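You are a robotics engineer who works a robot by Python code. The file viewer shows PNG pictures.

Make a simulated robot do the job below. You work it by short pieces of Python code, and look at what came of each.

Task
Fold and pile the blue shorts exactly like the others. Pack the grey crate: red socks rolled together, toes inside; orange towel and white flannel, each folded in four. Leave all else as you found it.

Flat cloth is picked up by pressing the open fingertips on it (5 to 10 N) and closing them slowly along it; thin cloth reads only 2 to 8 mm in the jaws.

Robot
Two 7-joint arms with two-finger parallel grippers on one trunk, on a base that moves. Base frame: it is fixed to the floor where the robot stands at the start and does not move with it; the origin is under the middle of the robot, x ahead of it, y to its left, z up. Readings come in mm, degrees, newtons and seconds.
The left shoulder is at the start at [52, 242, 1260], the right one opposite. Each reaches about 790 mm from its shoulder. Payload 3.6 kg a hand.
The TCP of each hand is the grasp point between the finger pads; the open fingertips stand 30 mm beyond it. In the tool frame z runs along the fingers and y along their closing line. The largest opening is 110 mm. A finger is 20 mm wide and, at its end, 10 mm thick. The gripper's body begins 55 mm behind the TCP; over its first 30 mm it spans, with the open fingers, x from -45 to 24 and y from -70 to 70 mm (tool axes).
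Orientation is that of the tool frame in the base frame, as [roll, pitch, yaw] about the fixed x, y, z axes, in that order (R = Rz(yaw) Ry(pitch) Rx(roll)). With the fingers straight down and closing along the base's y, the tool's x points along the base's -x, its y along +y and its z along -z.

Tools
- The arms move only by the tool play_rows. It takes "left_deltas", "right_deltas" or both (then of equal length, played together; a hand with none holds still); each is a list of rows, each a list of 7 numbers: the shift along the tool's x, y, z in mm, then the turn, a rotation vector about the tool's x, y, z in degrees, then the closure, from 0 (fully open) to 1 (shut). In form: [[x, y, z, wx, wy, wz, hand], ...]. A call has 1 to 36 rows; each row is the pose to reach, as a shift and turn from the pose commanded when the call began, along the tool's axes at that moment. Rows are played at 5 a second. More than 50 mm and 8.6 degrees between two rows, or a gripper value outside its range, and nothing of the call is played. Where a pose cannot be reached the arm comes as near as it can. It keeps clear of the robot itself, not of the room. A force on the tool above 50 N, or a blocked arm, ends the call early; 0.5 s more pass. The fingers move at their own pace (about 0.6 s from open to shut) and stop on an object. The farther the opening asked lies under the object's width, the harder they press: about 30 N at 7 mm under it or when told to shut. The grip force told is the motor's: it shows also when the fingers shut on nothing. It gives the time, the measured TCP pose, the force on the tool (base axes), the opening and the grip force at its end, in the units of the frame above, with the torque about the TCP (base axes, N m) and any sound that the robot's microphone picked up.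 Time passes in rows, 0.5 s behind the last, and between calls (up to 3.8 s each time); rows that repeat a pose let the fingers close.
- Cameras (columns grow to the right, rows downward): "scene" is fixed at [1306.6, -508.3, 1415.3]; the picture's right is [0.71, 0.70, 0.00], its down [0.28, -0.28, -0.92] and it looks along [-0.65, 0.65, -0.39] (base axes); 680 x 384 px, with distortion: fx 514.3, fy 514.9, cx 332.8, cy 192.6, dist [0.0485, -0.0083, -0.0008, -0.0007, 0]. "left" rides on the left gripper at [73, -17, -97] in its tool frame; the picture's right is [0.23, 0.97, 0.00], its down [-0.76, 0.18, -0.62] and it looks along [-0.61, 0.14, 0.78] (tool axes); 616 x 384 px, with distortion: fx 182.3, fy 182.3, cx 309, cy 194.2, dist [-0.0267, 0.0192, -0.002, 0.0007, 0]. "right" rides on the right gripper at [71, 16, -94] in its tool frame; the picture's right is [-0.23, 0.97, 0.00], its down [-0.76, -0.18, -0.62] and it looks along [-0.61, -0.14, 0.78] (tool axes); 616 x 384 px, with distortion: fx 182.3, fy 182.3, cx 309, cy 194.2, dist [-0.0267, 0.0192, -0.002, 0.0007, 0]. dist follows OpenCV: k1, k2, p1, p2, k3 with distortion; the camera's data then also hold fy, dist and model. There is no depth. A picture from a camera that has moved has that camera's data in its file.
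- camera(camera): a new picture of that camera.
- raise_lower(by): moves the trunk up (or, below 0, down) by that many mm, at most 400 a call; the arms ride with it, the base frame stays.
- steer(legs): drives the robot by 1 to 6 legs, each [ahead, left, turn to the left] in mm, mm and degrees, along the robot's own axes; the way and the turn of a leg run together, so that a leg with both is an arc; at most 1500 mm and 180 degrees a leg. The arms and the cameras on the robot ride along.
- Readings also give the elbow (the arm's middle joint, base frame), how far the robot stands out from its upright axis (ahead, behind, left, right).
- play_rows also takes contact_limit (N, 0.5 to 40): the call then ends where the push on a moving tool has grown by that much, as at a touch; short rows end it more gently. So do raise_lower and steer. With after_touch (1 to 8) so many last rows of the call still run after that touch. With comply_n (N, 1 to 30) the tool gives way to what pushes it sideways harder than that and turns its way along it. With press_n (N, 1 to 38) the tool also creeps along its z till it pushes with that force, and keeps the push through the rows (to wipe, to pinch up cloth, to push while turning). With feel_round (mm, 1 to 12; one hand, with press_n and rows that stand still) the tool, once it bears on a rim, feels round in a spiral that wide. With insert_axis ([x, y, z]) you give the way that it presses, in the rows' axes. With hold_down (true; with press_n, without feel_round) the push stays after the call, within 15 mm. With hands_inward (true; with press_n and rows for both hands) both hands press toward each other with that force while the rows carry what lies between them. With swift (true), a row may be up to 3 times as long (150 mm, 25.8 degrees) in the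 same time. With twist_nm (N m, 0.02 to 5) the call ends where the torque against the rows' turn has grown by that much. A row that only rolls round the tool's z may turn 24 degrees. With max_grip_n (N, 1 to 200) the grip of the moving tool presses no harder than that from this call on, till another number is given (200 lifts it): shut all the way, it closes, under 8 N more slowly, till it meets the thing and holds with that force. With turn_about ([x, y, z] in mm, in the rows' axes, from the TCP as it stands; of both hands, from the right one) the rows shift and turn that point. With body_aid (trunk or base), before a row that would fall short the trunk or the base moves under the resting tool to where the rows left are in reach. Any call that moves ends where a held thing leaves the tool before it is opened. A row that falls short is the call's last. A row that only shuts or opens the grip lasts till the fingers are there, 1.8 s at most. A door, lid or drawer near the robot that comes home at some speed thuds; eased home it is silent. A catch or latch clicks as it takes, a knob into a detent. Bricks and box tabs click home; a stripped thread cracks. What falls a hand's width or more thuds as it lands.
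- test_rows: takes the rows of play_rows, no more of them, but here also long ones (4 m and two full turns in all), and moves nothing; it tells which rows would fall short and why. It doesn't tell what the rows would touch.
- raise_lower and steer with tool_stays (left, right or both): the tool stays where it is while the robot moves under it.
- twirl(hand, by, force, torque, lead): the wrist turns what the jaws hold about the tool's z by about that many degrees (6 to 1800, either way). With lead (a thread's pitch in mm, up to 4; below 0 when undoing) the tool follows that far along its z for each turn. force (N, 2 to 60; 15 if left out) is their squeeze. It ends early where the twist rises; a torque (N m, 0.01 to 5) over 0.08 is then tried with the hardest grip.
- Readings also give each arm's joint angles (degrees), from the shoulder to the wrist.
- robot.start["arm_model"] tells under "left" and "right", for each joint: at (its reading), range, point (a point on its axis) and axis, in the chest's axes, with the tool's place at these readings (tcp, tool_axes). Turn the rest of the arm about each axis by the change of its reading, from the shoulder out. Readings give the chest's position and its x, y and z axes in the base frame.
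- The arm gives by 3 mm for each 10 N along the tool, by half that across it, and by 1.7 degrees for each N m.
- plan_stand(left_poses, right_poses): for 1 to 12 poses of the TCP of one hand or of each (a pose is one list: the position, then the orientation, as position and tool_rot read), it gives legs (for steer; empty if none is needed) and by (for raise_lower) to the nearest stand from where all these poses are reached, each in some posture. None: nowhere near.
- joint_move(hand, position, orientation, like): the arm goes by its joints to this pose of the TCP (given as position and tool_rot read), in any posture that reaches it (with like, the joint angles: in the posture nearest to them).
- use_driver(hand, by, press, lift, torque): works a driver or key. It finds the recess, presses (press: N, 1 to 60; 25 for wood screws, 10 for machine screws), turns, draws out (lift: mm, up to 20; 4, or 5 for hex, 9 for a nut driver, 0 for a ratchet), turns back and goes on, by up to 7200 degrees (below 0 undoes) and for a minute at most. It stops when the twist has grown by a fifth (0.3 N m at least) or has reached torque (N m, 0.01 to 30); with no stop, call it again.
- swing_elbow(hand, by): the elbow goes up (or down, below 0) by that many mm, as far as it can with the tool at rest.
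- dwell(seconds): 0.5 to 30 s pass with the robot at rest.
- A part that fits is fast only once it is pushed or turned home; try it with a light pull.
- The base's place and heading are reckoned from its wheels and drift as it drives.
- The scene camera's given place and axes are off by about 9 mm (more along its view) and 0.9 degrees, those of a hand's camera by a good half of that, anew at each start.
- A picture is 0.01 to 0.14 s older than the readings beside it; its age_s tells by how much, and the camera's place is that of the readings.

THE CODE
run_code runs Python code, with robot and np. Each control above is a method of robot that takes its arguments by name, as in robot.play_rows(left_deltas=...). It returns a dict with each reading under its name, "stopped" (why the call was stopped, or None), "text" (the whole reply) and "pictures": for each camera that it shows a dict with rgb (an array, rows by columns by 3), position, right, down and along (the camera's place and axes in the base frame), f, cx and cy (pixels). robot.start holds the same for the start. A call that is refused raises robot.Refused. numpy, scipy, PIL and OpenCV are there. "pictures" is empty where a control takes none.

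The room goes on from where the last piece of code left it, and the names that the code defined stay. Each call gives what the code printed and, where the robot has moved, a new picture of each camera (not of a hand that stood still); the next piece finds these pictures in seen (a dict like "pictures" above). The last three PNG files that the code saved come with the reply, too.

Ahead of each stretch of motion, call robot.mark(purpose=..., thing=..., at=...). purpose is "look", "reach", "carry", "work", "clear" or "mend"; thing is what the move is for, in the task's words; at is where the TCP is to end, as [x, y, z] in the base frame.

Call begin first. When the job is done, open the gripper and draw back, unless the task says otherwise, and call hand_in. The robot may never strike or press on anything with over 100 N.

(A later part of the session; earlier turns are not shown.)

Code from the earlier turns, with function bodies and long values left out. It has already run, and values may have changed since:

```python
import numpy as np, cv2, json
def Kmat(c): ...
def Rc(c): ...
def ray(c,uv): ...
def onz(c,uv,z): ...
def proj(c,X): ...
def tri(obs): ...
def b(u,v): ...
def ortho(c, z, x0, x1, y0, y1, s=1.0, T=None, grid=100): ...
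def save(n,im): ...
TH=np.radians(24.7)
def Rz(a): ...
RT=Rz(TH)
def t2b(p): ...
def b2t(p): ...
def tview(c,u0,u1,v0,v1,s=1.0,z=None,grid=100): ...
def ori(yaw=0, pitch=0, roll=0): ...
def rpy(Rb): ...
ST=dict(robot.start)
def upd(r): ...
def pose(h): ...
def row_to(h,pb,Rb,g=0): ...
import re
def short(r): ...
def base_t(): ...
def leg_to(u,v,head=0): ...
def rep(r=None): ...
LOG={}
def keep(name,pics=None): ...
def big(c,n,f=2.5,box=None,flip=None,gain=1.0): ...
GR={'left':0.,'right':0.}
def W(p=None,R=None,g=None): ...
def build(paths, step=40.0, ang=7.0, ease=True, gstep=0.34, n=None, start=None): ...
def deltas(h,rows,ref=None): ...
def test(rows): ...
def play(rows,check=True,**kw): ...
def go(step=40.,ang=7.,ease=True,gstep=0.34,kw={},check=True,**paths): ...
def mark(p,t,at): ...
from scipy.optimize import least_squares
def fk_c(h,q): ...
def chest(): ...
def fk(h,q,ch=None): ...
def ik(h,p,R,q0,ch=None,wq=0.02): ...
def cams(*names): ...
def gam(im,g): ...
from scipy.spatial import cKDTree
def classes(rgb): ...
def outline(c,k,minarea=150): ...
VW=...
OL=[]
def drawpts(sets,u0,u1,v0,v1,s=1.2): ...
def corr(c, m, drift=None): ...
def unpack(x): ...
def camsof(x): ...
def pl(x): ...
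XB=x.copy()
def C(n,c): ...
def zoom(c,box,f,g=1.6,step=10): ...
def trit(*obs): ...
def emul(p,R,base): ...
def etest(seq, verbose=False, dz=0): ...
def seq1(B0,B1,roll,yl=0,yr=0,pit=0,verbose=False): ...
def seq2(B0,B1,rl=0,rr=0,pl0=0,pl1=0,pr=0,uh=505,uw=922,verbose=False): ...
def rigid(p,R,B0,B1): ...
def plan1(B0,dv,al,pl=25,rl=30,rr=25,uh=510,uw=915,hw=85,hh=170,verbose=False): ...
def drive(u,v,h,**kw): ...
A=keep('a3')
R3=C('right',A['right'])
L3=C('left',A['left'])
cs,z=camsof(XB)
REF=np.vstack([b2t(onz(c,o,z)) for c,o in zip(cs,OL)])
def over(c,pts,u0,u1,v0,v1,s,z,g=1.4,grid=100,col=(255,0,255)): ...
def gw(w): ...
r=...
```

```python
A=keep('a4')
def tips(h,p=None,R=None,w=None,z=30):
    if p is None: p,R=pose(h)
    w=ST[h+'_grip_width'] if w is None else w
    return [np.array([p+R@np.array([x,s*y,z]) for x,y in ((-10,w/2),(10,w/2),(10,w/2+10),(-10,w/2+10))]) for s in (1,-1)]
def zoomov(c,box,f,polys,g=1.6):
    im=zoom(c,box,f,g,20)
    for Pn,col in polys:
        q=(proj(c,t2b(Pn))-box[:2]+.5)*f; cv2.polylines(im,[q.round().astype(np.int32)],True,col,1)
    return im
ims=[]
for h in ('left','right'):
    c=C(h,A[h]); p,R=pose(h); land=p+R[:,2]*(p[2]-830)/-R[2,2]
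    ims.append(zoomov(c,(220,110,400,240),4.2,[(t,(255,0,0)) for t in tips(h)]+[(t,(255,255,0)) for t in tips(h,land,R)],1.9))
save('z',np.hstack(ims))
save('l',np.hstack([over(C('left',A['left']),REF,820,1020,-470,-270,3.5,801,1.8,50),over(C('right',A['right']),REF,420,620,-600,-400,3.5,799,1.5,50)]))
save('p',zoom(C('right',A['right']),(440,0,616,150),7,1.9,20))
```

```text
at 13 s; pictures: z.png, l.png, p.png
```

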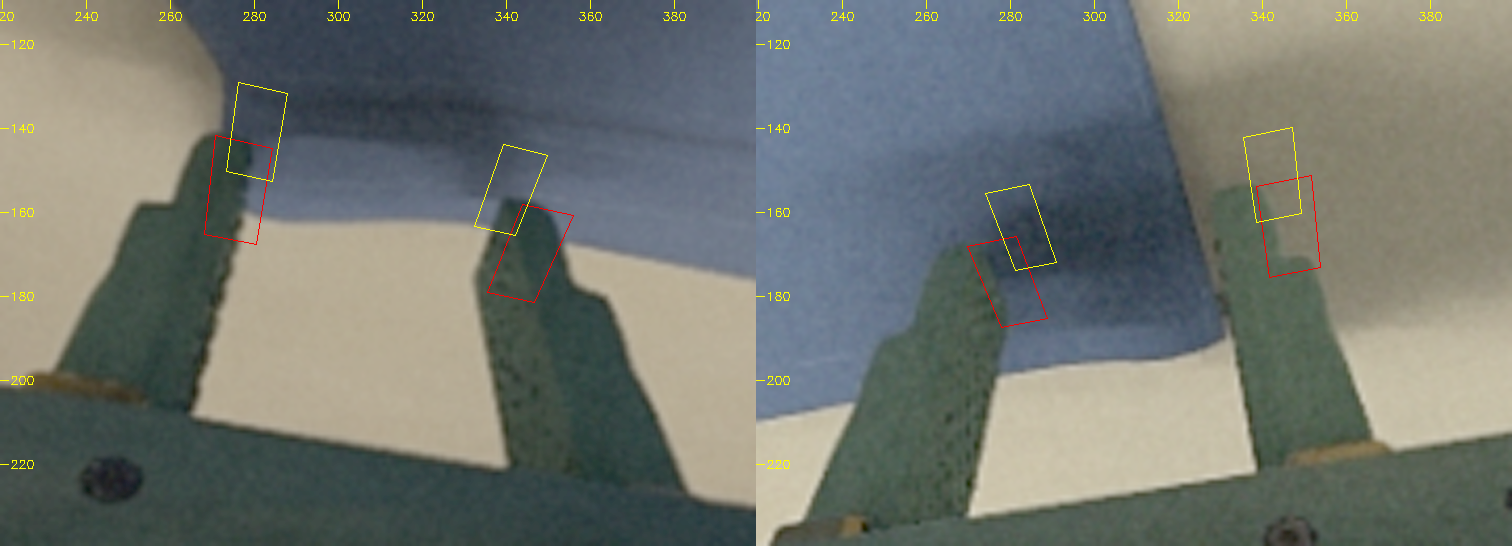

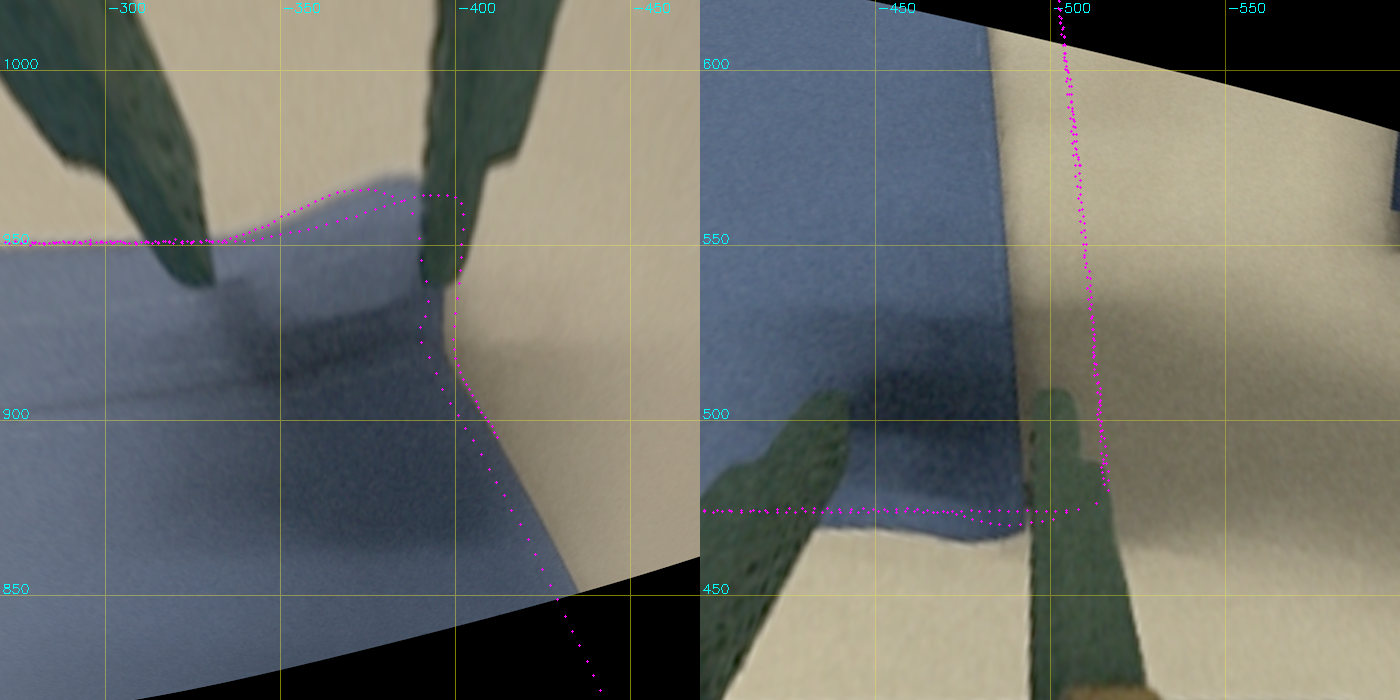

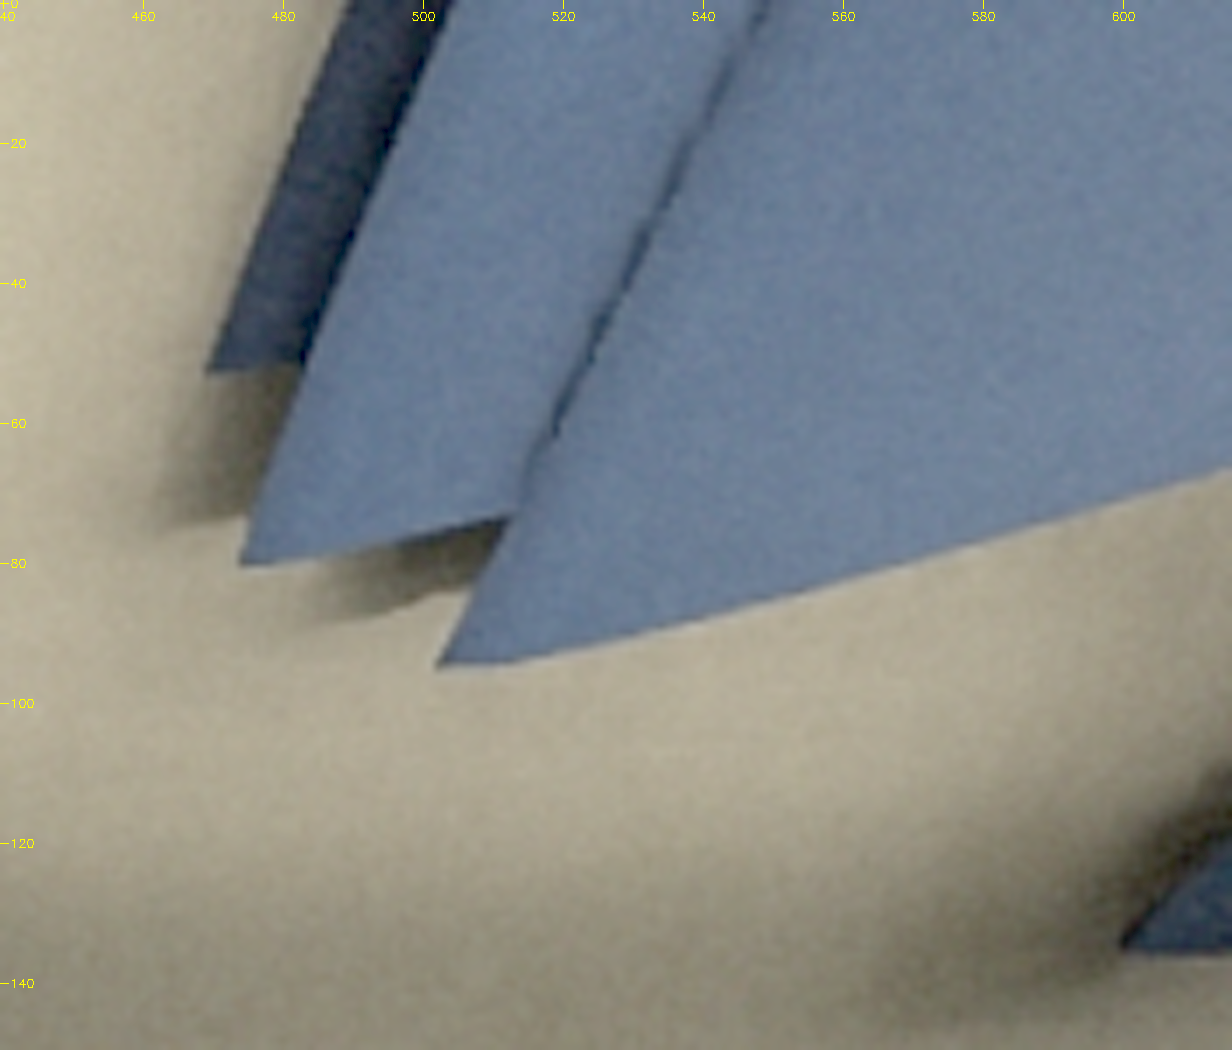

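```python
def tz(c,u,v): return zoom(c,(u-18,v-12,u+18,v+30),10,2.4,5)
im=np.vstack([np.hstack([tz(LOG['a4']['right'],272,168),tz(LOG['a4']['right'],334,155),tz(LOG['a3']['right'],238,178),tz(LOG['a2']['right'],378,148)]),
 np.hstack([tz(LOG['a4']['left'],272,143),tz(LOG['a4']['left'],344,158),tz(LOG['a3']['left'],230,134),tz(LOG['a3']['left'],380,167)])])
save('z',im)
```

```text
at 13 s; pictures: z.png
```

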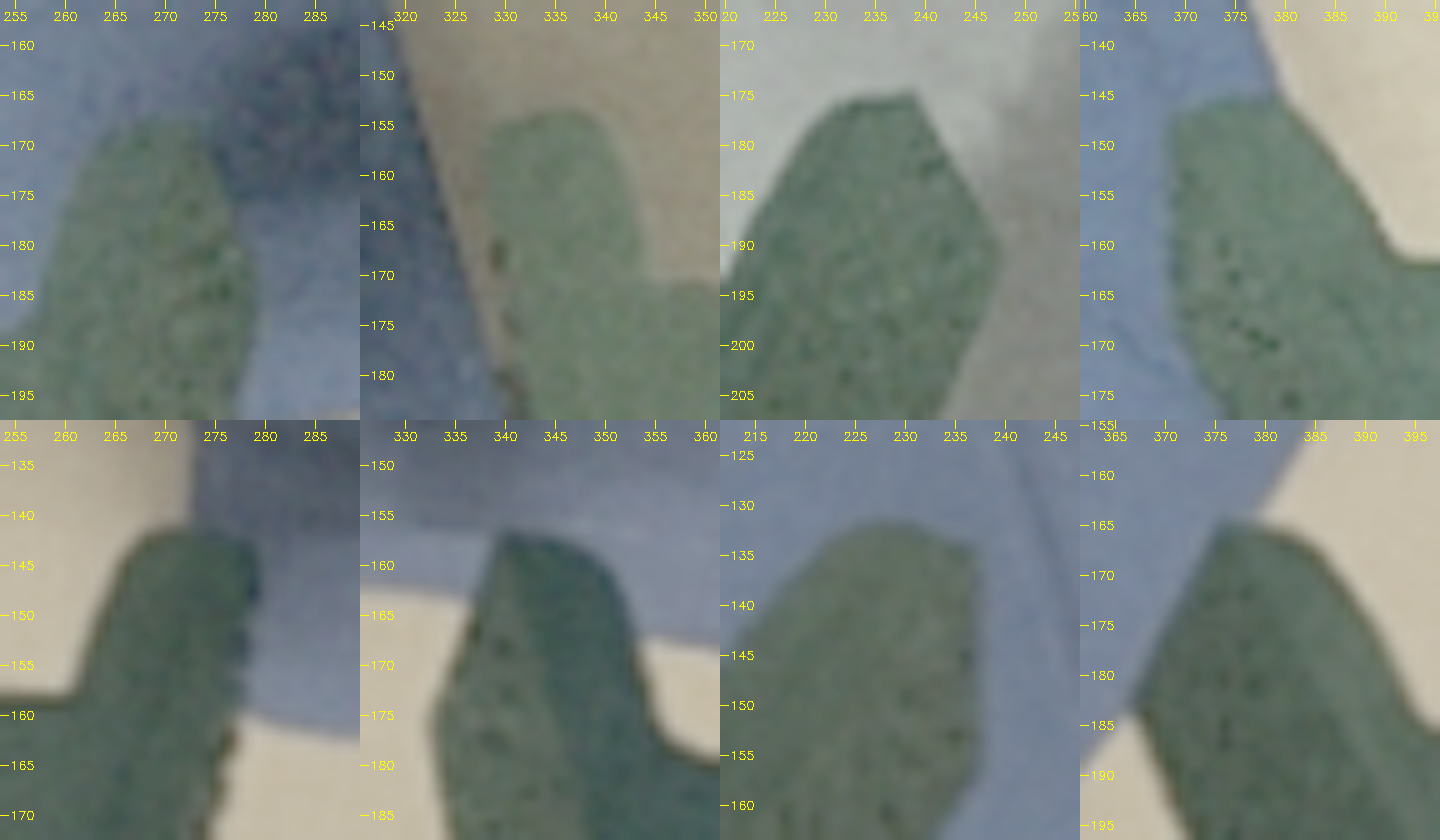

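```python
# fingertip corners: (x sign, side, width, pixel)
FT={'right':[(1,-1,46.1,(273.3,167)),(-1,-1,46.1,(279.6,185.5)),(1,1,46.1,(328.2,155.3)),(1,-1,110,(239,174.6)),(-1,-1,110,(247.8,190.5)),(1,1,110,(368,147)),(-1,1,110,(368.5,169))],
    'left':[(1,-1,46.4,(279.3,143.6)),(1,1,46.4,(339.6,156.5)),(-1,1,46.4,(332.5,175.5)),(1,-1,110,(237,134)),(-1,-1,110,(237.7,155.5)),(1,1,110,(375.3,164.7)),(-1,1,110,(367,182.5))]}
PS4={h:pose(h) for h in ('left','right')}
def ftres(h,m,hw,tz_,dw):
    c=corr(LOG['a4'][h],m); p,R=PS4[h]
    X=np.array([p+R@np.array([sx*hw,sy*(w/2+dw),tz_]) for sx,sy,w,_ in FT[h]])
    return (proj(c,t2b(X))-np.array([f[3] for f in FT[h]])).ravel()
VW=VW[:6]+[('left',LOG['a3']['left'],2),('left',LOG['a4']['left'],2),('right',LOG['a4']['right'],2)]
OL=OL[:6]
for n,c,bi in VW[6:]:
    pts=np.vstack([outline(c,'blue'),outline(c,'red')]); X=b2t(onz(c,pts,799))
    ok=(X[:,1]>-545)&(X[:,1]<720)&(X[:,0]>400)&(X[:,0]<1000); ok&=~((X[:,1]>570)&(X[:,0]<680)); OL.append(pts[ok])
for i,(n,c,bi) in enumerate(VW):
    X=b2t(onz(C(n,c),OL[i],799)); OL[i]=OL[i][~((X[:,0]>840)&(X[:,1]<100)&(np.abs(X[:,1]+195)>125))]
NN=[ray(c,o)@Rc(c).T for (n,c,bi),o in zip(VW,OL)]
nv=len(VW)-1
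def camsof(x):
    M=dict(scene=x[0:6],left=x[6:12],right=x[12:18]); pv=x[28:].reshape(-1,6)
    return [corr(c,M[n]+(pv[i-1] if i else 0),x[18:21] if bi==0 else (x[22:25] if bi==2 else None)) for i,(n,c,bi) in enumerate(VW)],x[21]
sig=np.r_[[7,7,10,.6,.6,.6],[4]*3,[.4]*3,[4]*3,[.4]*3,[8,8,.6],40,[3,3,.3],[1,1,0.7],np.tile([2,2,2,.2,.2,.2],nv)]
x0=np.zeros(len(sig)); x0[21]=800; x0[25]=9.5; x0[26]=30; x=x0.copy(); x[:22]=XB[:22]
for it,thr in enumerate([25,15,10,8,6,5,4]):
    X=pl(x); pairs=[]
    for i in range(len(X)):
        for j in range(len(X)):
            if i==j: continue
            tr=cKDTree(X[j]); d,k=tr.query(X[i]); 
            k0=np.clip(k-1,0,len(X[j])-1);k1=np.clip(k+1,0,len(X[j])-1); t=X[j][k1]-X[j][k0]; L=np.linalg.norm(t,axis=1); t/=L[:,None]+1e-9
            ok=(d<thr)&(L<25)&(np.abs(((X[i]-X[j][k])*t).sum(1))<L*0.6); n=np.c_[-t[:,1],t[:,0]]
            pairs.append((i,j,np.where(ok)[0],k[ok],n[ok]))
    def f(x):
        X=pl(x); res=np.concatenate([((X[i][a]-X[j][k])*n).sum(1) for i,j,a,k,n in pairs]); res=res/np.sqrt(1+np.abs(res)/3)
        return np.r_[res/8,ftres('left',x[6:12],*x[25:28])/.6,ftres('right',x[12:18],*x[25:28])/.6,(x-x0)/sig]
    s=least_squares(f,x,x_scale=sig); x=s.x
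np.set_printoptions(suppress=True,linewidth=160)
print(x[:28].round(2)); print(x[28:].reshape(-1,6).round(1)); print(ftres('left',x[6:12],*x[25:28]).round(1),ftres('right',x[12:18],*x[25:28]).round(1))
cs,z=camsof(x); save('ol',drawpts([b2t(onz(c,o,z)) for c,o in zip(cs,OL)],400,1000,-600,700))
```

```text
[ -0.07   8.34  28.83  -0.25   0.2   -0.08   0.68   7.46  -0.24   0.21   0.22  -0.19   6.25  -0.89 -12.86   0.15  -0.35  -0.25   1.62  -3.2    0.51 805.63
  -0.51  -0.74   0.1    9.27  30.65   0.5 ]
[[ 0.9  0.8 -0.7  0.1  0.  -0. ]
 [-1.4  1.3  0.1 -0.1 -0.1 -0. ]
 [ 0.6  1.2  0.3 -0.  -0.  -0.1]
 [-1.3  0.7  0.7 -0.2 -0.1 -0. ]
 [ 0.1 -2.4  0.2  0.2 -0.2 -0.1]
 [ 1.6  0.4 -0.7 -0.   0.2 -0.2]
 [-0.1  0.1  0.2 -0.  -0.1  0.2]
 [ 1.9 -0.1  0.3  0.1  0.2  0.2]]
[ 0.7 -0.4 -0.4 -0.1 -0.4  0.1  0.2 -0.3 -0.4  0.6  0.5 -0.1 -0.6  0.2] [-0.3  0.4  0.4 -0.7 -0.2  0.6 -0.4 -0.  -0.1  0.5  0.3  0.5  0.5 -1.3]
at 13 s; pictures: ol.png
```

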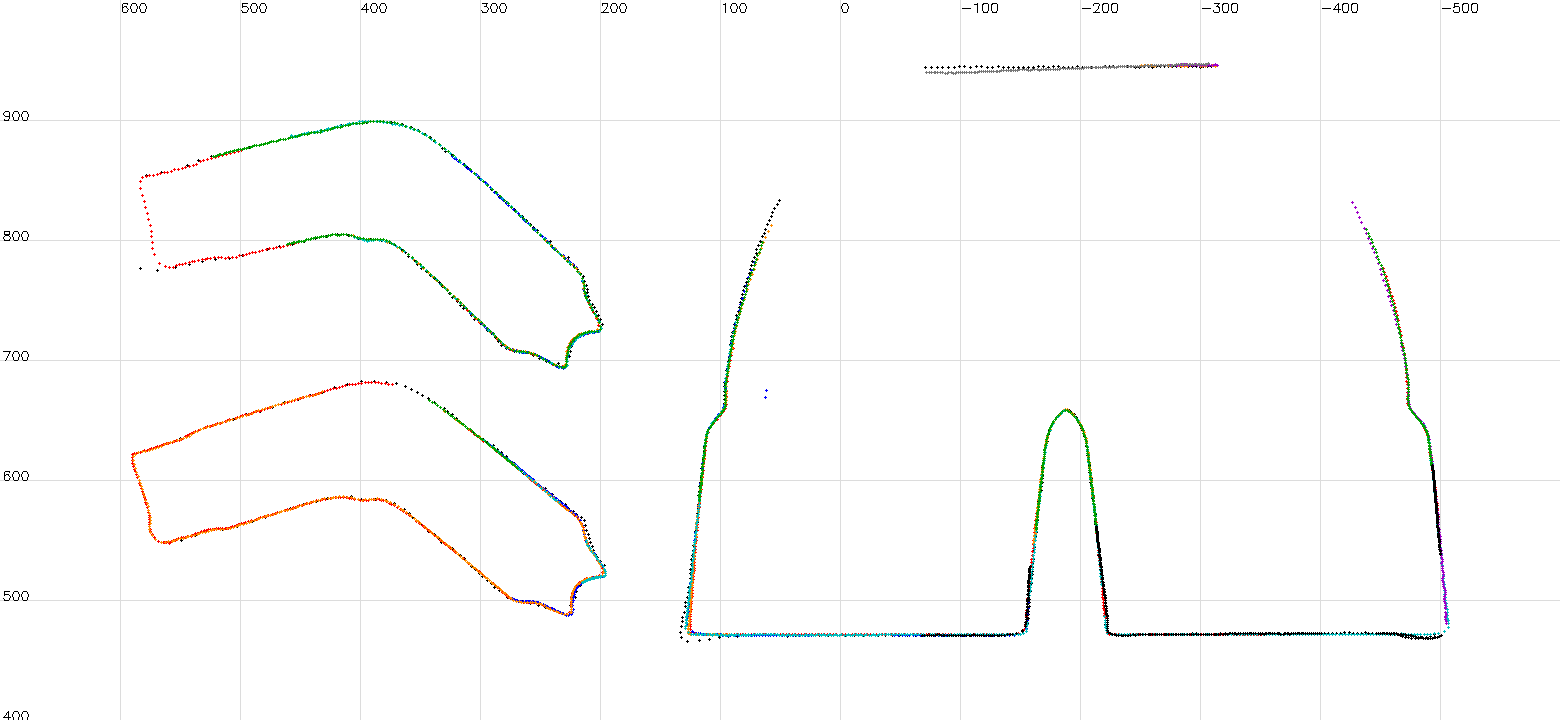

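```python
XB=x.copy(); MNT=dict(scene=x[0:6].copy(),left=x[6:12].copy(),right=x[12:18].copy()); DRS=x[18:21]-x[22:25]; ZT=802.; VC=-188.
REF=np.vstack([b2t(onz(c,o,z)) for c,o in zip(cs,OL)])
def overp(c,polys,u0,u1,v0,v1,s,z,g=1.5,grid=50,pts=[]):
    im=over(c,pts,u0,u1,v0,v1,s,z,g,grid)
    for Pn,col in polys:
        Pn=np.array(Pn); cv2.polylines(im,[np.c_[(v1-Pn[:,1])*s,(u1-Pn[:,0])*s].round().astype(np.int32)],True,col,1)
    return im
A=LOG['a4']
save('l',np.hstack([overp(C('left',A['left']),[(t,(255,255,0)) for t in tips('left',np.array([913,-358,836.]),ori(0,30))],820,1020,-470,-270,3.5,808,1.8,pts=REF),
  overp(C('right',A['right']),[(t,(255,255,0)) for t in tips('right',np.array([505,-466,836.]),ori(-180))],420,620,-600,-400,3.5,806,1.5,pts=REF)]))
R1=C('right',LOG['a1']['right']); R2=C('right',LOG['a2']['right']); R3=C('right',LOG['a3']['right']); R4=C('right',LOG['a4']['right'])
print('hem top',trit((R1,(86.5,192)),(R2,(351,106.3)),(R3,(540,41)),(R4,(502,94.5))))
print('hem 2nd',trit((R1,(101.5,193.5)),(R2,(364.5,106)),(R3,(564.3,30.3)),(R4,(473.5,80))))
print('hem low',trit((R1,(113,196)),(R4,(468.8,53))))
print('waist L',trit((R2,(275.5,109)),(R3,(433.7,84))),'waist R',trit((R2,(203,169)),(R3,(343.5,174))))
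print('fold L',trit((R1,(153,252.5)),(R3,(580,138))))
```

```text
hem top (array([ 537.8, -626.3,  819.6]), [[1.1, 0.9], [-1.1, -1.5], [1.5, -2.7], [5.9, -4.4]])
hem 2nd (array([ 550. , -608.2,  816.6]), [[1.6, 1.8], [-1.2, -1.9], [1.0, -3.2], [5.6, -3.8]])
hem low (array([ 561.5, -606.4,  805.6]), [[0.8, 0.1], [1.3, 1.3]])
waist L (array([ 474.5, -727.1,  818.2]), [[0.0, -0.3], [-0.0, 0.3]]) waist R (array([ 474.7, -925.7,  813.4]), [[0.0, -0.4], [0.1, 0.4]])
fold L (array([ 734.1, -641.5,  827.4]), [[-0.2, 0.9], [-1.6, -0.9]])
at 13 s; pictures: l.png
```

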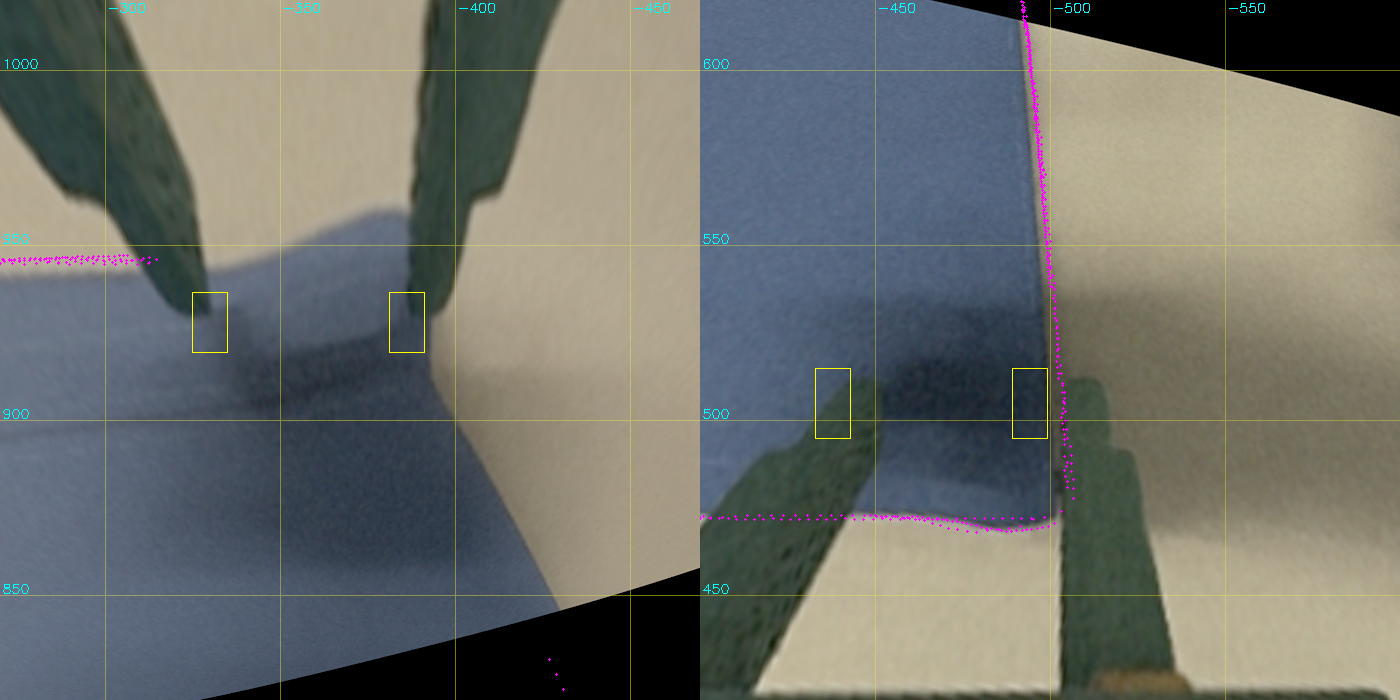

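```python
def pinch(hs,shift,press=7,nwait=4,nclose=8,hold=2,**kw):
    # shift: {hand: lateral vector in table frame travelled while the jaws close}
    rows={}
    for h in hs:
        p,R=pose(h); g0=GR[h]; rw=[(p,R,g0)]*nwait
        for i in range(1,nclose+1): rw.append((p+np.array(shift.get(h,[0,0,0]),float)*i/nclose,R,g0+(1-g0)*i/nclose))
        rows[h]=rw+[rw[-1]]*hold
    return play(rows,check=False,press_n=press,**kw)
r=go(left=[W([907,-358,840],ori(0,30))],right=[W([505,-466,840],ori(-180))],step=15); rep(r)
mark('work','blue shorts',[505,-445,834])
r=pinch(['left','right'],dict(left=[0,20,0],right=[0,20,0])); rep(r)
```

```text
stopped: None t 13.9 ["left joints allow a turn about the tool's z of: [250.0, -110.0]", "right joints allow a turn about the tool's z of: [130.0, -260.0]"]
left [ 908.  -357.9  839.7] z [ 0.5  -0.   -0.87] y [ 0.  1. -0.] F [-0.5 -0.6  0.8] w 46.4 gf 0.1 J [59.9, 7.7, -58.4, 36.9, 42.9, -65.0, 70.3]
right [ 505.5 -466.3  840.5] z [ 0.  0. -1.] y [ 0. -1. -0.] F [-0.1  0.2  0.1] w 46.1 gf 0.2 J [66.7, 18.4, -103.8, 106.1, -150.7, 92.2, 49.1]
base [ 214.5 -333.8  -18.3] chest [ 244. -345. 1261.] [-375.0, 388.0]
stopped: None t 16.8 ["left joints allow a turn about the tool's z of: [250.0, -140.0]", "right joints allow a turn about the tool's z of: [130.0, -260.0]"]
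left [ 909.4 -340.7  837.5] z [ 0.5  -0.   -0.87] y [ 0.  1. -0.] F [-1.6 -2.2  7.2] w 7.4 gf 9.4 J [58.7, 10.4, -57.7, 39.6, 43.2, -65.1, 69.6]
right [ 505.2 -446.   836.5] z [ 0.01  0.   -1.  ] y [-0. -1. -0.] F [ 0.9 -1.2  8.1] w 7.7 gf 8.7 J [65.8, 14.9, -104.0, 104.0, -151.7, 92.8, 50.6]
base [ 214.4 -333.8  -18.3] chest [ 243. -345. 1261.] [-375.0, 388.0]
at 17 s; pictures: scene, right, left
```

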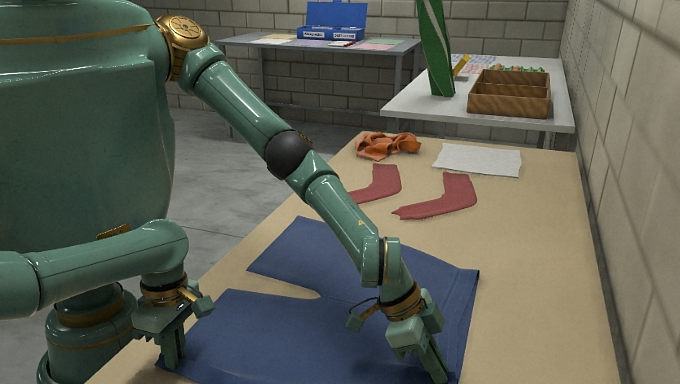

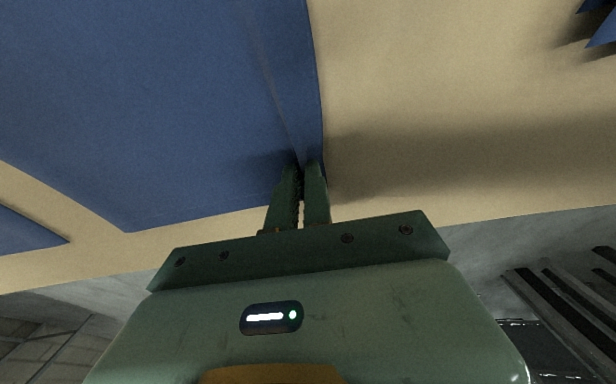

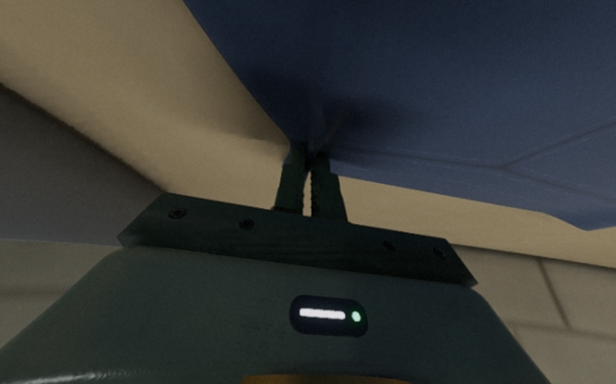

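```python
A=keep('a5')
save('z',np.hstack([zoom(A['left'],(240,90,390,230),5,2.2,20),zoom(A['right'],(230,90,380,230),5,1.8,20)]))
save('s',over(C('scene',A['scene']),REF[::2],400,1000,-560,200,1.6,805))
print(ST['text'])
def foldplan(dv=490,al=22):
    B0=base_t(); vm=B0[1]+dv/2; B1=(B0[0]+2*np.sin(np.radians(al/2))*(vm-VC),B0[1]+dv,B0[2]-al); out={}
    for h in ('left','right'):
        u=pose(h)[0][0]; f=lambda v:(rigid([u,v,0],np.eye(3),B0,B1)[0][1]+v)/2-VC; v=-400
        for _ in range(20): v-=f(v)
        out[h]=v
    return B0,B1,out
print(foldplan(),foldplan(470,22),foldplan(480,23))
```

```text
t: 16.8
left_position: [968.6, 70.5, 837.5]
left_tool_rot: [-179.9, 30.1, -155.3]
left_wrist_force: [-0.5, -2.7, 7.2]
left_mean force: [-0.65, -3.0, 7.29]
left_torque: [-0.07, -0.06, -0.02]
left_grip_width: 7.4
left_gripper_force: 9.4
left_joint angles: [58.7, 10.4, -57.7, 39.6, 43.2, -65.1, 69.6]
left_elbow: [612.0, 92.0, 1087.9]
right_position: [645.4, -194.1, 836.5]
right_tool_rot: [-179.8, -0.5, 24.6]
right_wrist_force: [1.3, -0.7, 8.1]
right_mean force: [1.6, -0.47, 7.73]
right_torque: [-0.02, -0.04, 0.0]
right_grip_width: 7.7
right_gripper_force: 8.7
right_joint angles: [65.8, 14.9, -104.0, 104.0, -151.7, 92.8, 50.6]
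right_elbow: [682.1, -472.0, 1101.9]
left joints allow a turn about the tool's z of: [250.0, -140.0]
right joints allow a turn about the tool's z of: [130.0, -260.0]
trunk travel left (down, up): [-375.0, 388.0]
robot x, y, heading: [334.3, -213.7, 6.4]
stands out: [690.0, 310.0, 350.0, 350.0]
chest position: [364.9, -211.9, 1261.2]
chest axes: [[0.9898, 0.112, -0.0884], [-0.1124, 0.9937, 0.0005], [0.0879, 0.0094, 0.9961]]
((np.float64(214.416090075893), np.float64(-333.84116030916044), np.float64(-18.299999999999997)), (np.float64(252.2568872441189), np.float64(156.15883969083956), np.float64(-40.3)), {'left': np.float64(-301.64749959493423), 'right': np.float64(-380.2155289031397)}) ((np.float64(214.416090075893), np.float64(-333.84116030916044), np.float64(-18.299999999999997)), (np.float64(248.44070733658802), np.float64(136.15883969083956), np.float64(-40.3)), {'left': np.float64(-291.2696625491295), 'right': np.float64(-369.83769185733496)}) ((np.float64(214.416090075893), np.float64(-333.84116030916044), np.float64(-18.299999999999997)), (np.float64(251.9605968284584), np.float64(146.15883969083956), np.float64(-41.3)), {'left': np.float64(-290.4931568491518), 'right': np.float64(-372.7280616852056)})
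at 17 s; pictures: z.png, s.png
```

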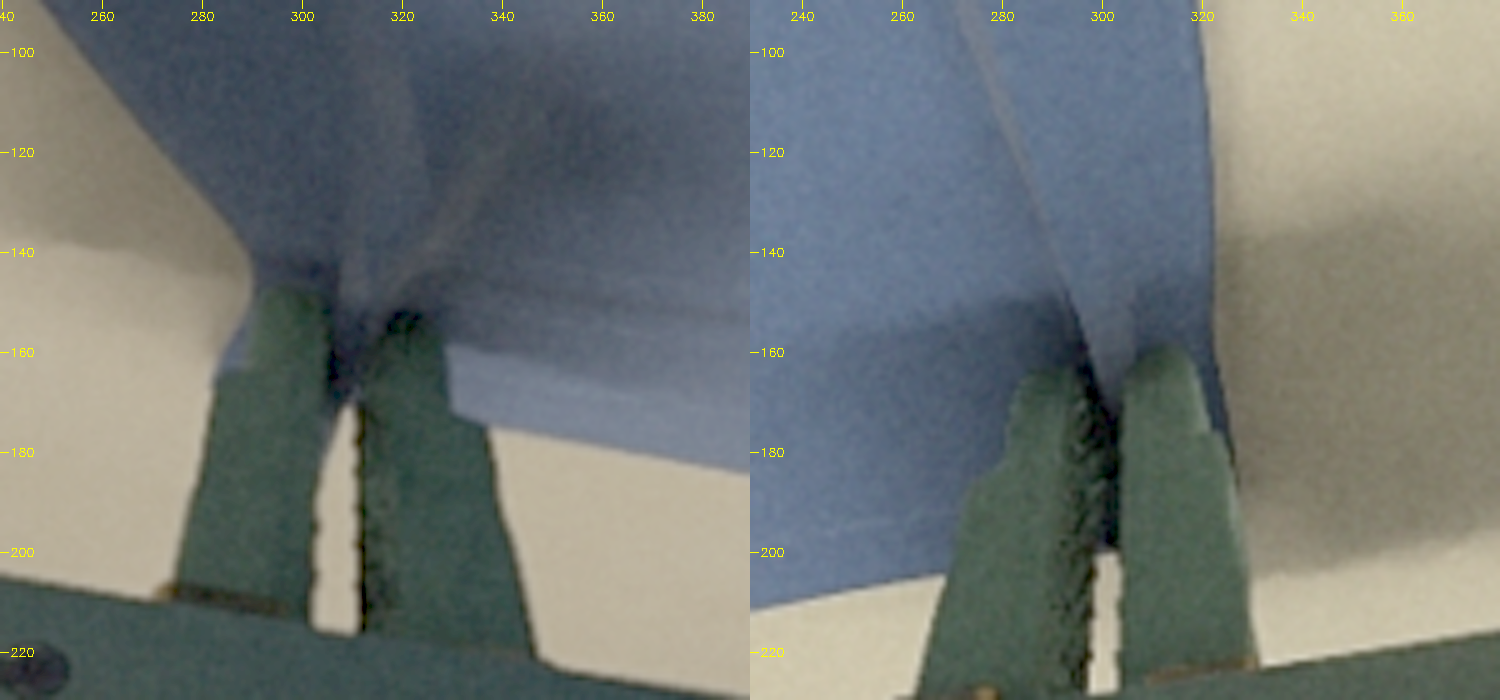

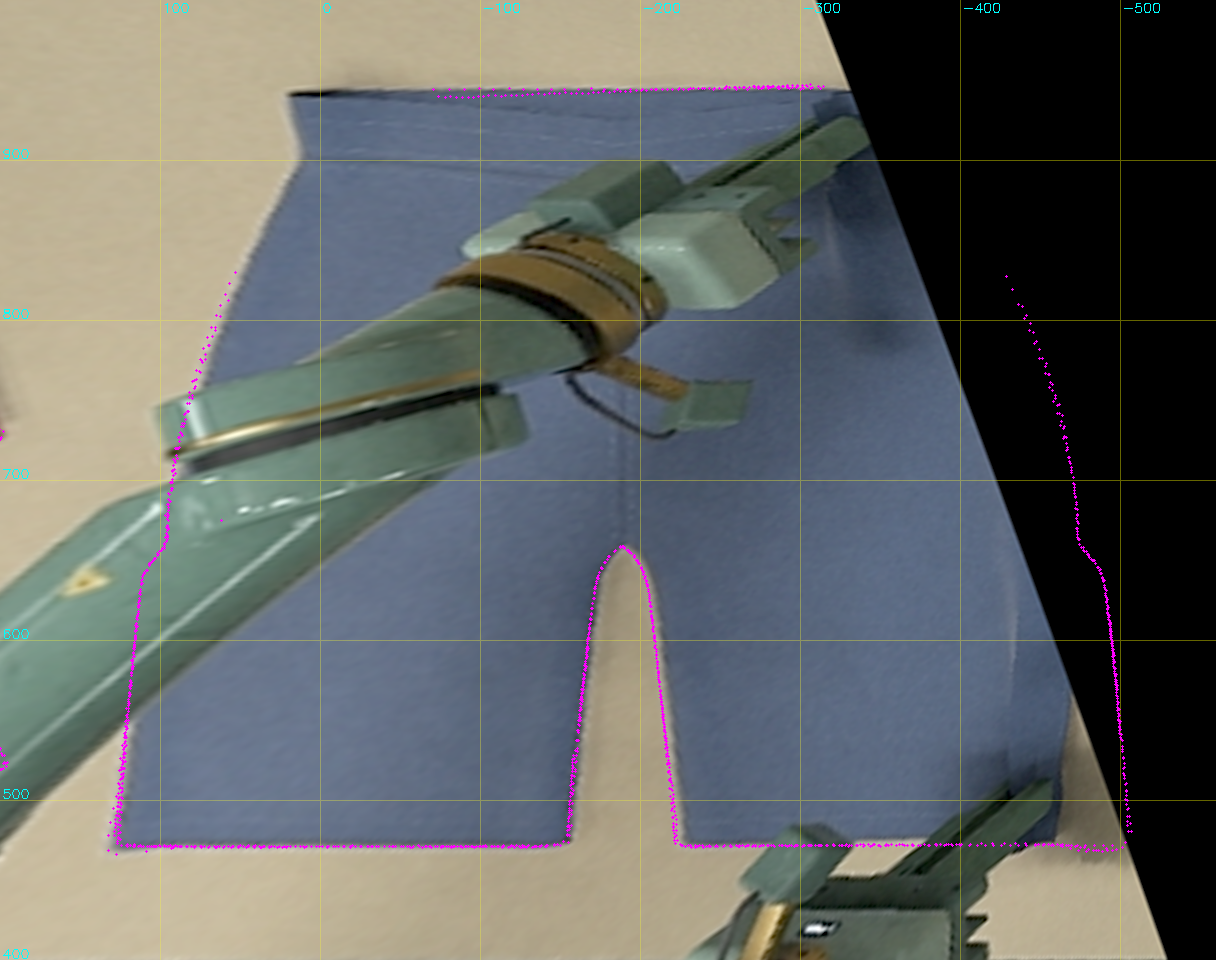

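```python
B0,B1,o=foldplan(485,22); print(B1,o)
Lp=np.array([912,o['left'],837+78]); Rp=np.array([511,o['right'],837+142]); LR=ori(9,29,-10); RR=ori(-180+10,0,8)
print(etest([(B0,dict(left=(Lp,LR),right=(Rp,RR))),(B1,dict(left=([909,-42,842],ori(0,28,-30)),right=([505,64,842],ori(-180,0,22)))),(B1,dict(left=([900,-20,900],ori(0,28,-30)),right=([505,80,900],ori(-180,0,18))))]))
mark('work','blue shorts',Rp)
r=go(step=25,left=[W([909,-334,865],ori(2,30,-2)),W(Lp,LR)],right=[W([506,-434,885],ori(-178,0,2)),W(Rp,RR)]); rep(r)
```

```text
(np.float64(251.3028422672362), np.float64(151.15883969083956), np.float64(-40.3)) {'left': np.float64(-299.05304033348307), 'right': np.float64(-377.6210696416885)}
every row is in reach
stopped: None t 19.0 ["left joints allow a turn about the tool's z of: [270.0, -130.0]", "right joints allow a turn about the tool's z of: [140.0, -230.0]"]
left [ 913.  -296.8  911.7] z [ 0.5  -0.07 -0.86] y [-0.16  0.97 -0.17] F [-1.6 -0.3 -0.2] w 6.8 gf 7.5 J [55.0, 23.7, -48.0, 64.8, 51.9, -80.6, 82.7]
right [ 511.5 -377.6  976.1] z [ 0.02 -0.14 -0.99] y [ 0.17 -0.97  0.14] F [ 0.4  0.2 -0.3] w 3.2 gf 29.7 J [86.9, -2.4, -101.2, 106.7, -137.0, 109.5, 47.1]
base [ 214.4 -333.8  -18.3] chest [ 244. -345. 1262.] [-375.0, 388.0]
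at 19 s; pictures: scene, right, left
```

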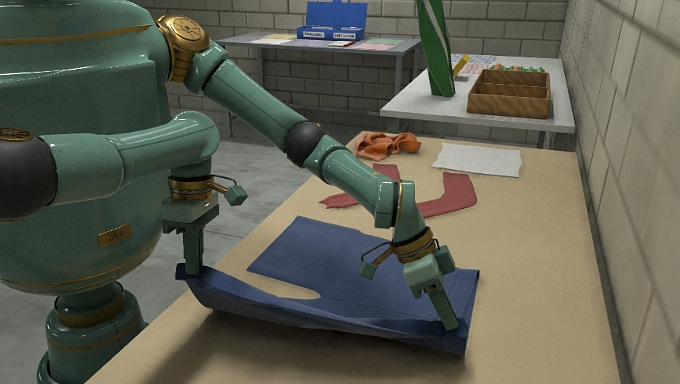

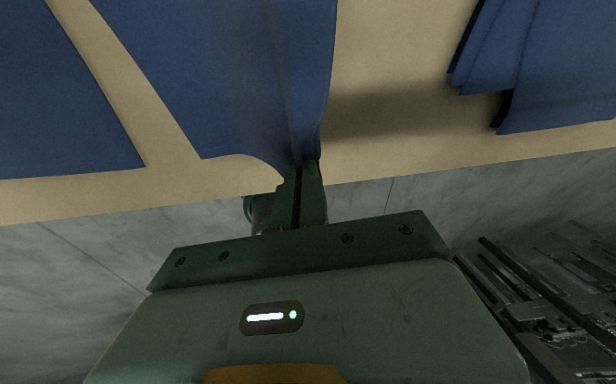

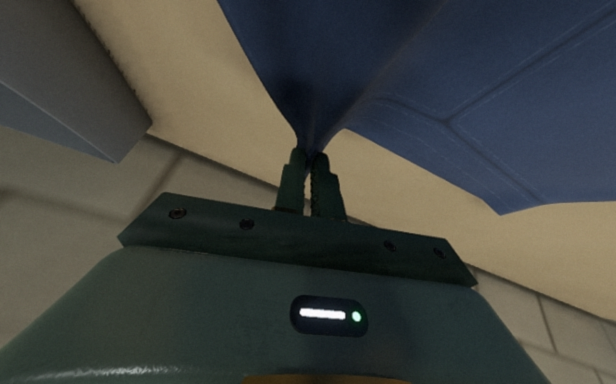

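```python
A=keep('a6'); print(GR)
save('z',zoom(A['scene'],(150,200,500,384),4.3,1.7,20))
save('l',np.hstack([zoom(A['left'],(220,60,400,230),4.2,2.2,20),zoom(A['right'],(170,60,350,230),4.2,1.8,20)]))
```

```text
{'left': 1.0, 'right': 1.0}
at 19 s; pictures: z.png, l.png
```

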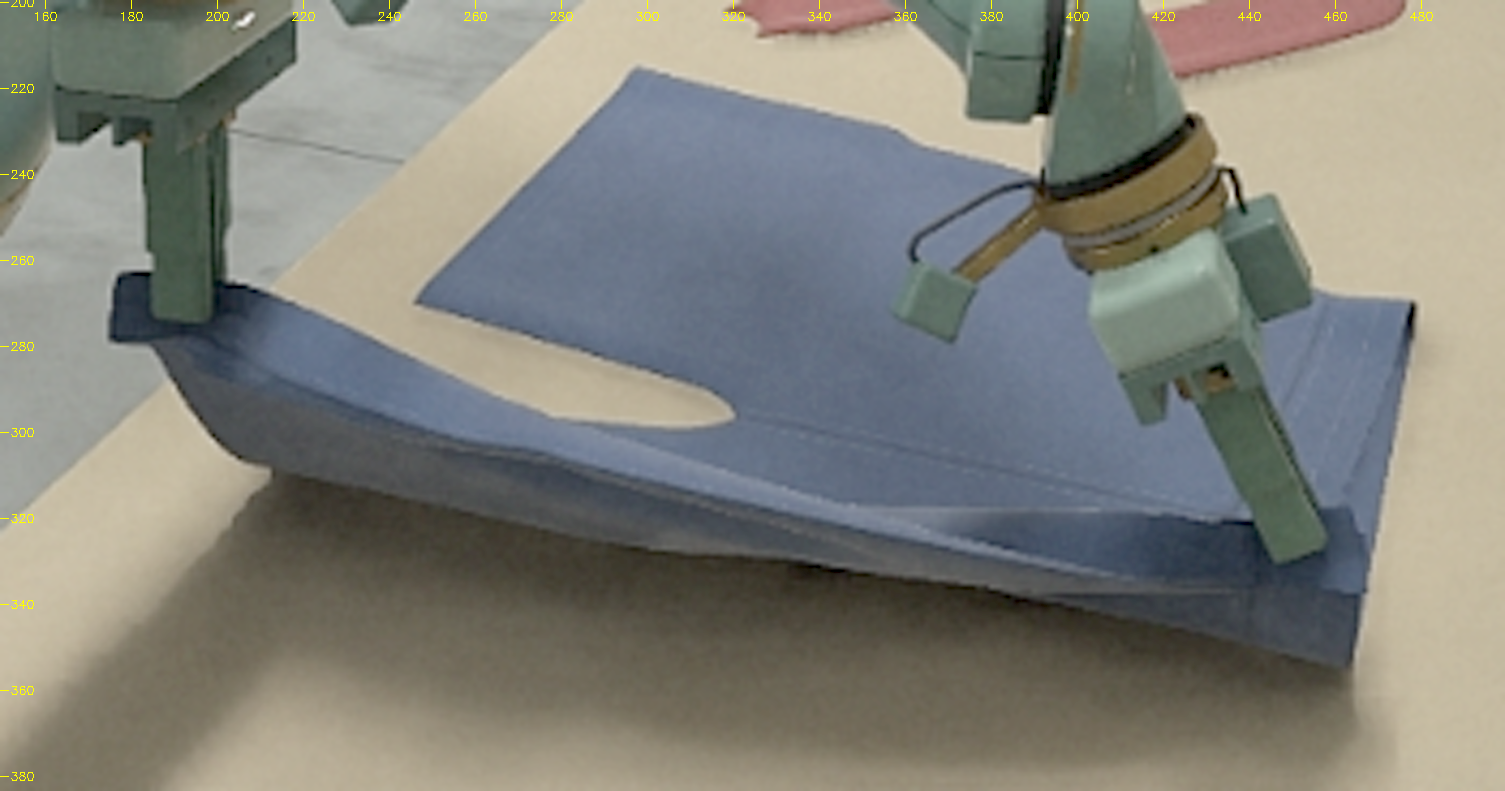

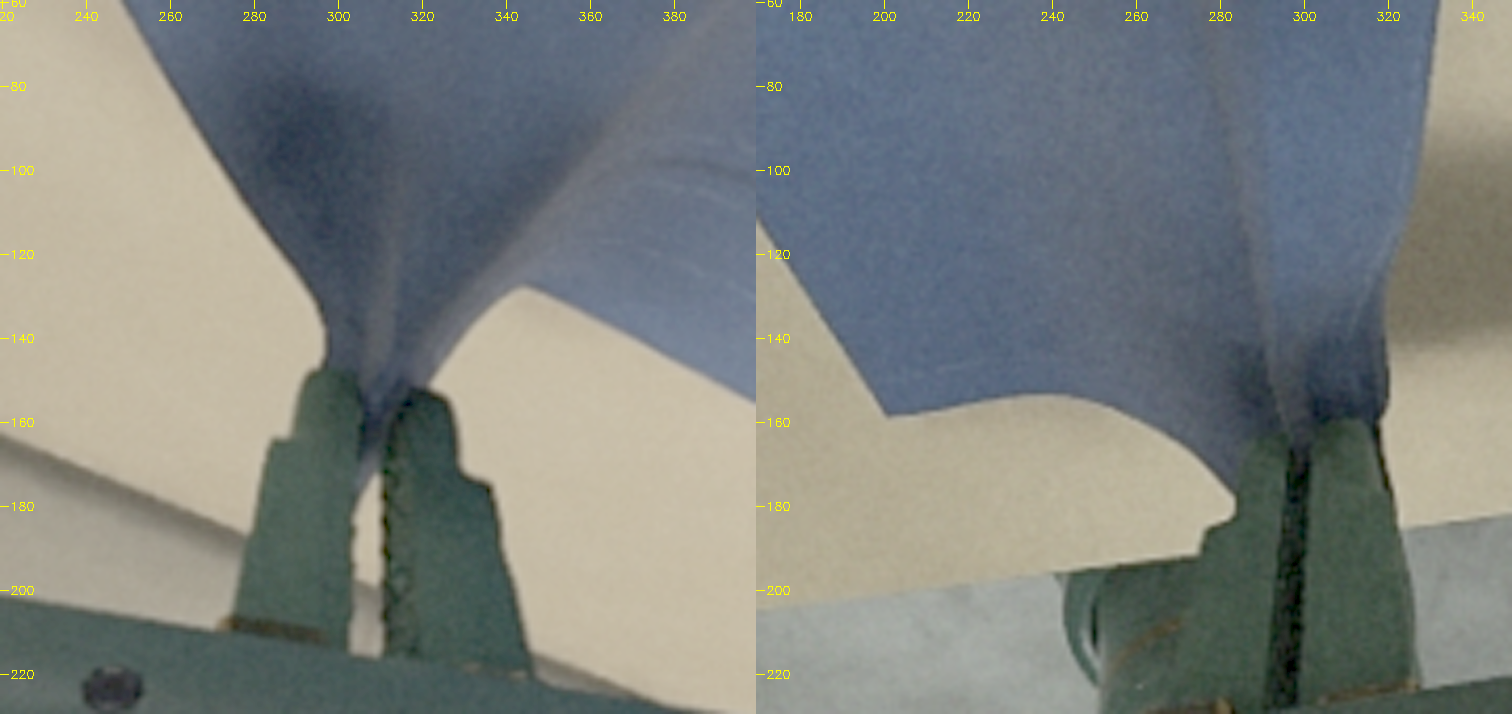

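```python
pl_,_=rigid(*pose('left'),B0,B1); pr_,_=rigid(*pose('right'),B0,B1); print(pl_,pr_)
mark('work','blue shorts',pr_)
r=drive(B1[0]-2,B1[1]-3,B1[2]); rep(r)
```

```text
[912.92437629 -76.17559614 911.7       ] [510.37971233  -0.70220008 976.1       ]
leg [-206.7  440.1  -22. ]
stopped: None t 22.9 []
left [903.9 -73.2 912.2] z [ 0.44 -0.25 -0.86] y [ 0.21  0.96 -0.17] F [-1.3  0.3  0.2] w 6.8 gf 7.2 J [55.0, 23.7, -48.0, 64.9, 51.9, -80.6, 82.7]
right [500.4  -2.4 976.8] z [-0.03 -0.13 -0.99] y [-0.19 -0.97  0.14] F [ 0.8 -0.  -0.2] w 3.2 gf 29.7 J [87.0, -2.4, -101.2, 106.7, -137.0, 109.5, 47.0]
base [241.8 146.  -39.5] chest [ 264.  125. 1261.] [-375.0, 388.0]
at 23 s; pictures: scene, right, left
```

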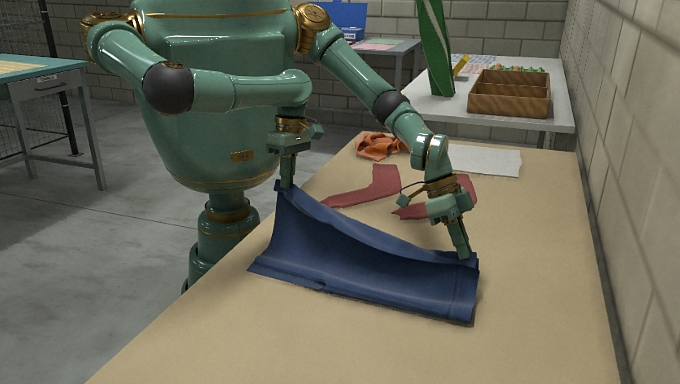

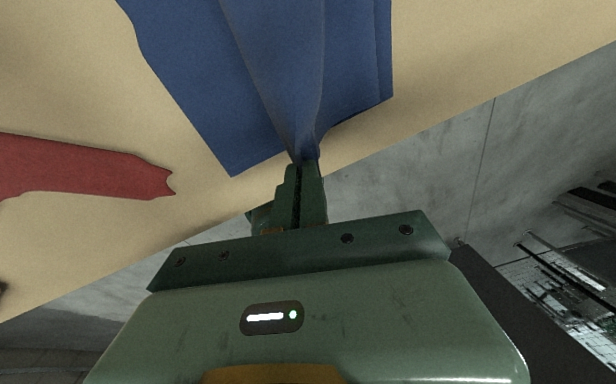

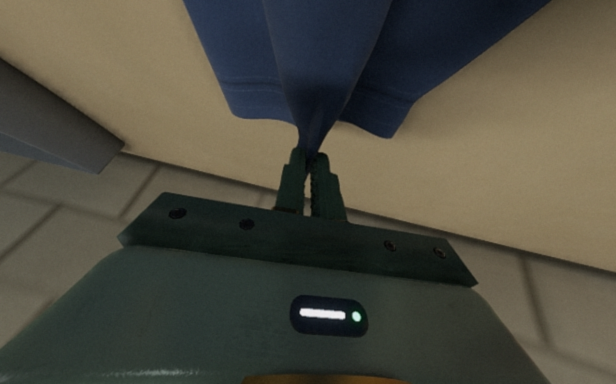

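```python
A=keep('a7')
def cam_t(c):
    R=Rc(c)@RT; d=dict(c); d.update(position=b2t(c['position']),right=R[0],down=R[1],along=R[2]); return d
SCN=cam_t(C('scene',LOG['start']['scene']))
T0=np.zeros(3)
def t2b(p): return np.array(p,float)@RT.T+T0
def b2t(p): return (np.array(p,float)-T0)@RT
def C(n,c):
    if n=='scene': d=dict(SCN); d['rgb']=c['rgb']; return d
    return cam_t(corr(c,MNT[n]))
def tview(c,u0,u1,v0,v1,s=1.0,z=None,grid=100): return ortho(c,ZT if z is None else z,u0,u1,v0,v1,s,grid=grid)
def trit(*obs):
    X,e=tri(obs); return X.round(1),[x.tolist() for x in e]
def zoomov(c,box,f,polys,g=1.6):
    im=zoom(c,box,f,g,20)
    for Pn,col in polys:
        q=(proj(c,Pn)-box[:2]+.5)*f; cv2.polylines(im,[q.round().astype(np.int32)],True,col,1)
    return im
def rep(r=None):
    if r is not None:
        upd(r); print('stopped:',r.get('stopped'),'t',r.get('t'), [l for l in r['text'].split('\n') if not re.match(r'(t:|left_|right_|trunk|robot x|stands|chest|left joints|right joints)',l)])
    for h in ('left','right'):
        p,R=pose(h); print(h,p.round(1),'z',R[:,2].round(2),'y',R[:,1].round(2),'F',(np.array(ST[h+'_wrist_force'])@RT).round(1),'w',ST[h+'_grip_width'],'gf',ST[h+'_gripper_force'],'J',np.round(ST[h+'_joint angles']).astype(int).tolist())
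    print('base',np.round(base_t(),1),'chest',b2t(ST['chest position']).round(0))
def keep(name,pics=None):
    pics=pics if pics is not None else seen
    LOG[name]={n:C(n,c) for n,c in pics.items()}; return LOG[name]
OLD={k:{n:C(n,c) for n,c in v.items()} for k,v in LOG.items()}
def shift_frame(du,dv,dth,about):
    # what read as p truly lies at Rz(dth)(p-about)+about+(du,dv)
    global TH,RT,T0
    D=Rz(np.radians(dth)); ab=np.r_[about[:2],0]; pb=t2b(ab); TH=TH-np.radians(dth); RT=Rz(TH); T0=pb-RT@(ab+[du,dv,0])
def align(X,REFP,thr=(25,15,8,5,3),w=0.3):
    ab=X[:,:2].mean(0); q=np.zeros(3); tr=cKDTree(REFP[:,:2])
    def T(q): return (X[:,:2]-ab)@Rz(np.radians(q[2]))[:2,:2].T+ab+q[:2]
    for t in thr:
        d,k=tr.query(T(q),8); ok=d[:,0]<t; Nb=REFP[k[ok]][...,:2]; m=Nb.mean(1); 
        n=np.array([np.linalg.svd(a-b_)[2][1] for a,b_ in zip(Nb,m)])
        q=least_squares(lambda q:np.r_[((T(q)[ok]-m)*n).sum(1),w*q*[1,1,10]],q,loss='soft_l1').x
    return q,ab,ok.sum(),len(X)
Rr=OLD['a7']['right']; Xr=onz(Rr,outline(Rr,'red'),805.6); Xb=onz(Rr,outline(Rr,'blue'),805.6)
print(align(Xr,REF))
save('r',over(Rr,REF[::2],350,950,-320,480,1.7,805.6))
save('l',over(OLD['a7']['left'],REF[::2],750,1200,-620,200,1.7,805.6))
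save('s',zoom(A['scene'],(230,160,500,340),5.5,1.7,20))
```

```text
(array([ 0.6100358 , -3.88510578,  0.20492573]), array([566.25718522, 291.94050373]), np.int64(278), 278)
at 23 s; pictures: r.png, l.png, s.png
```

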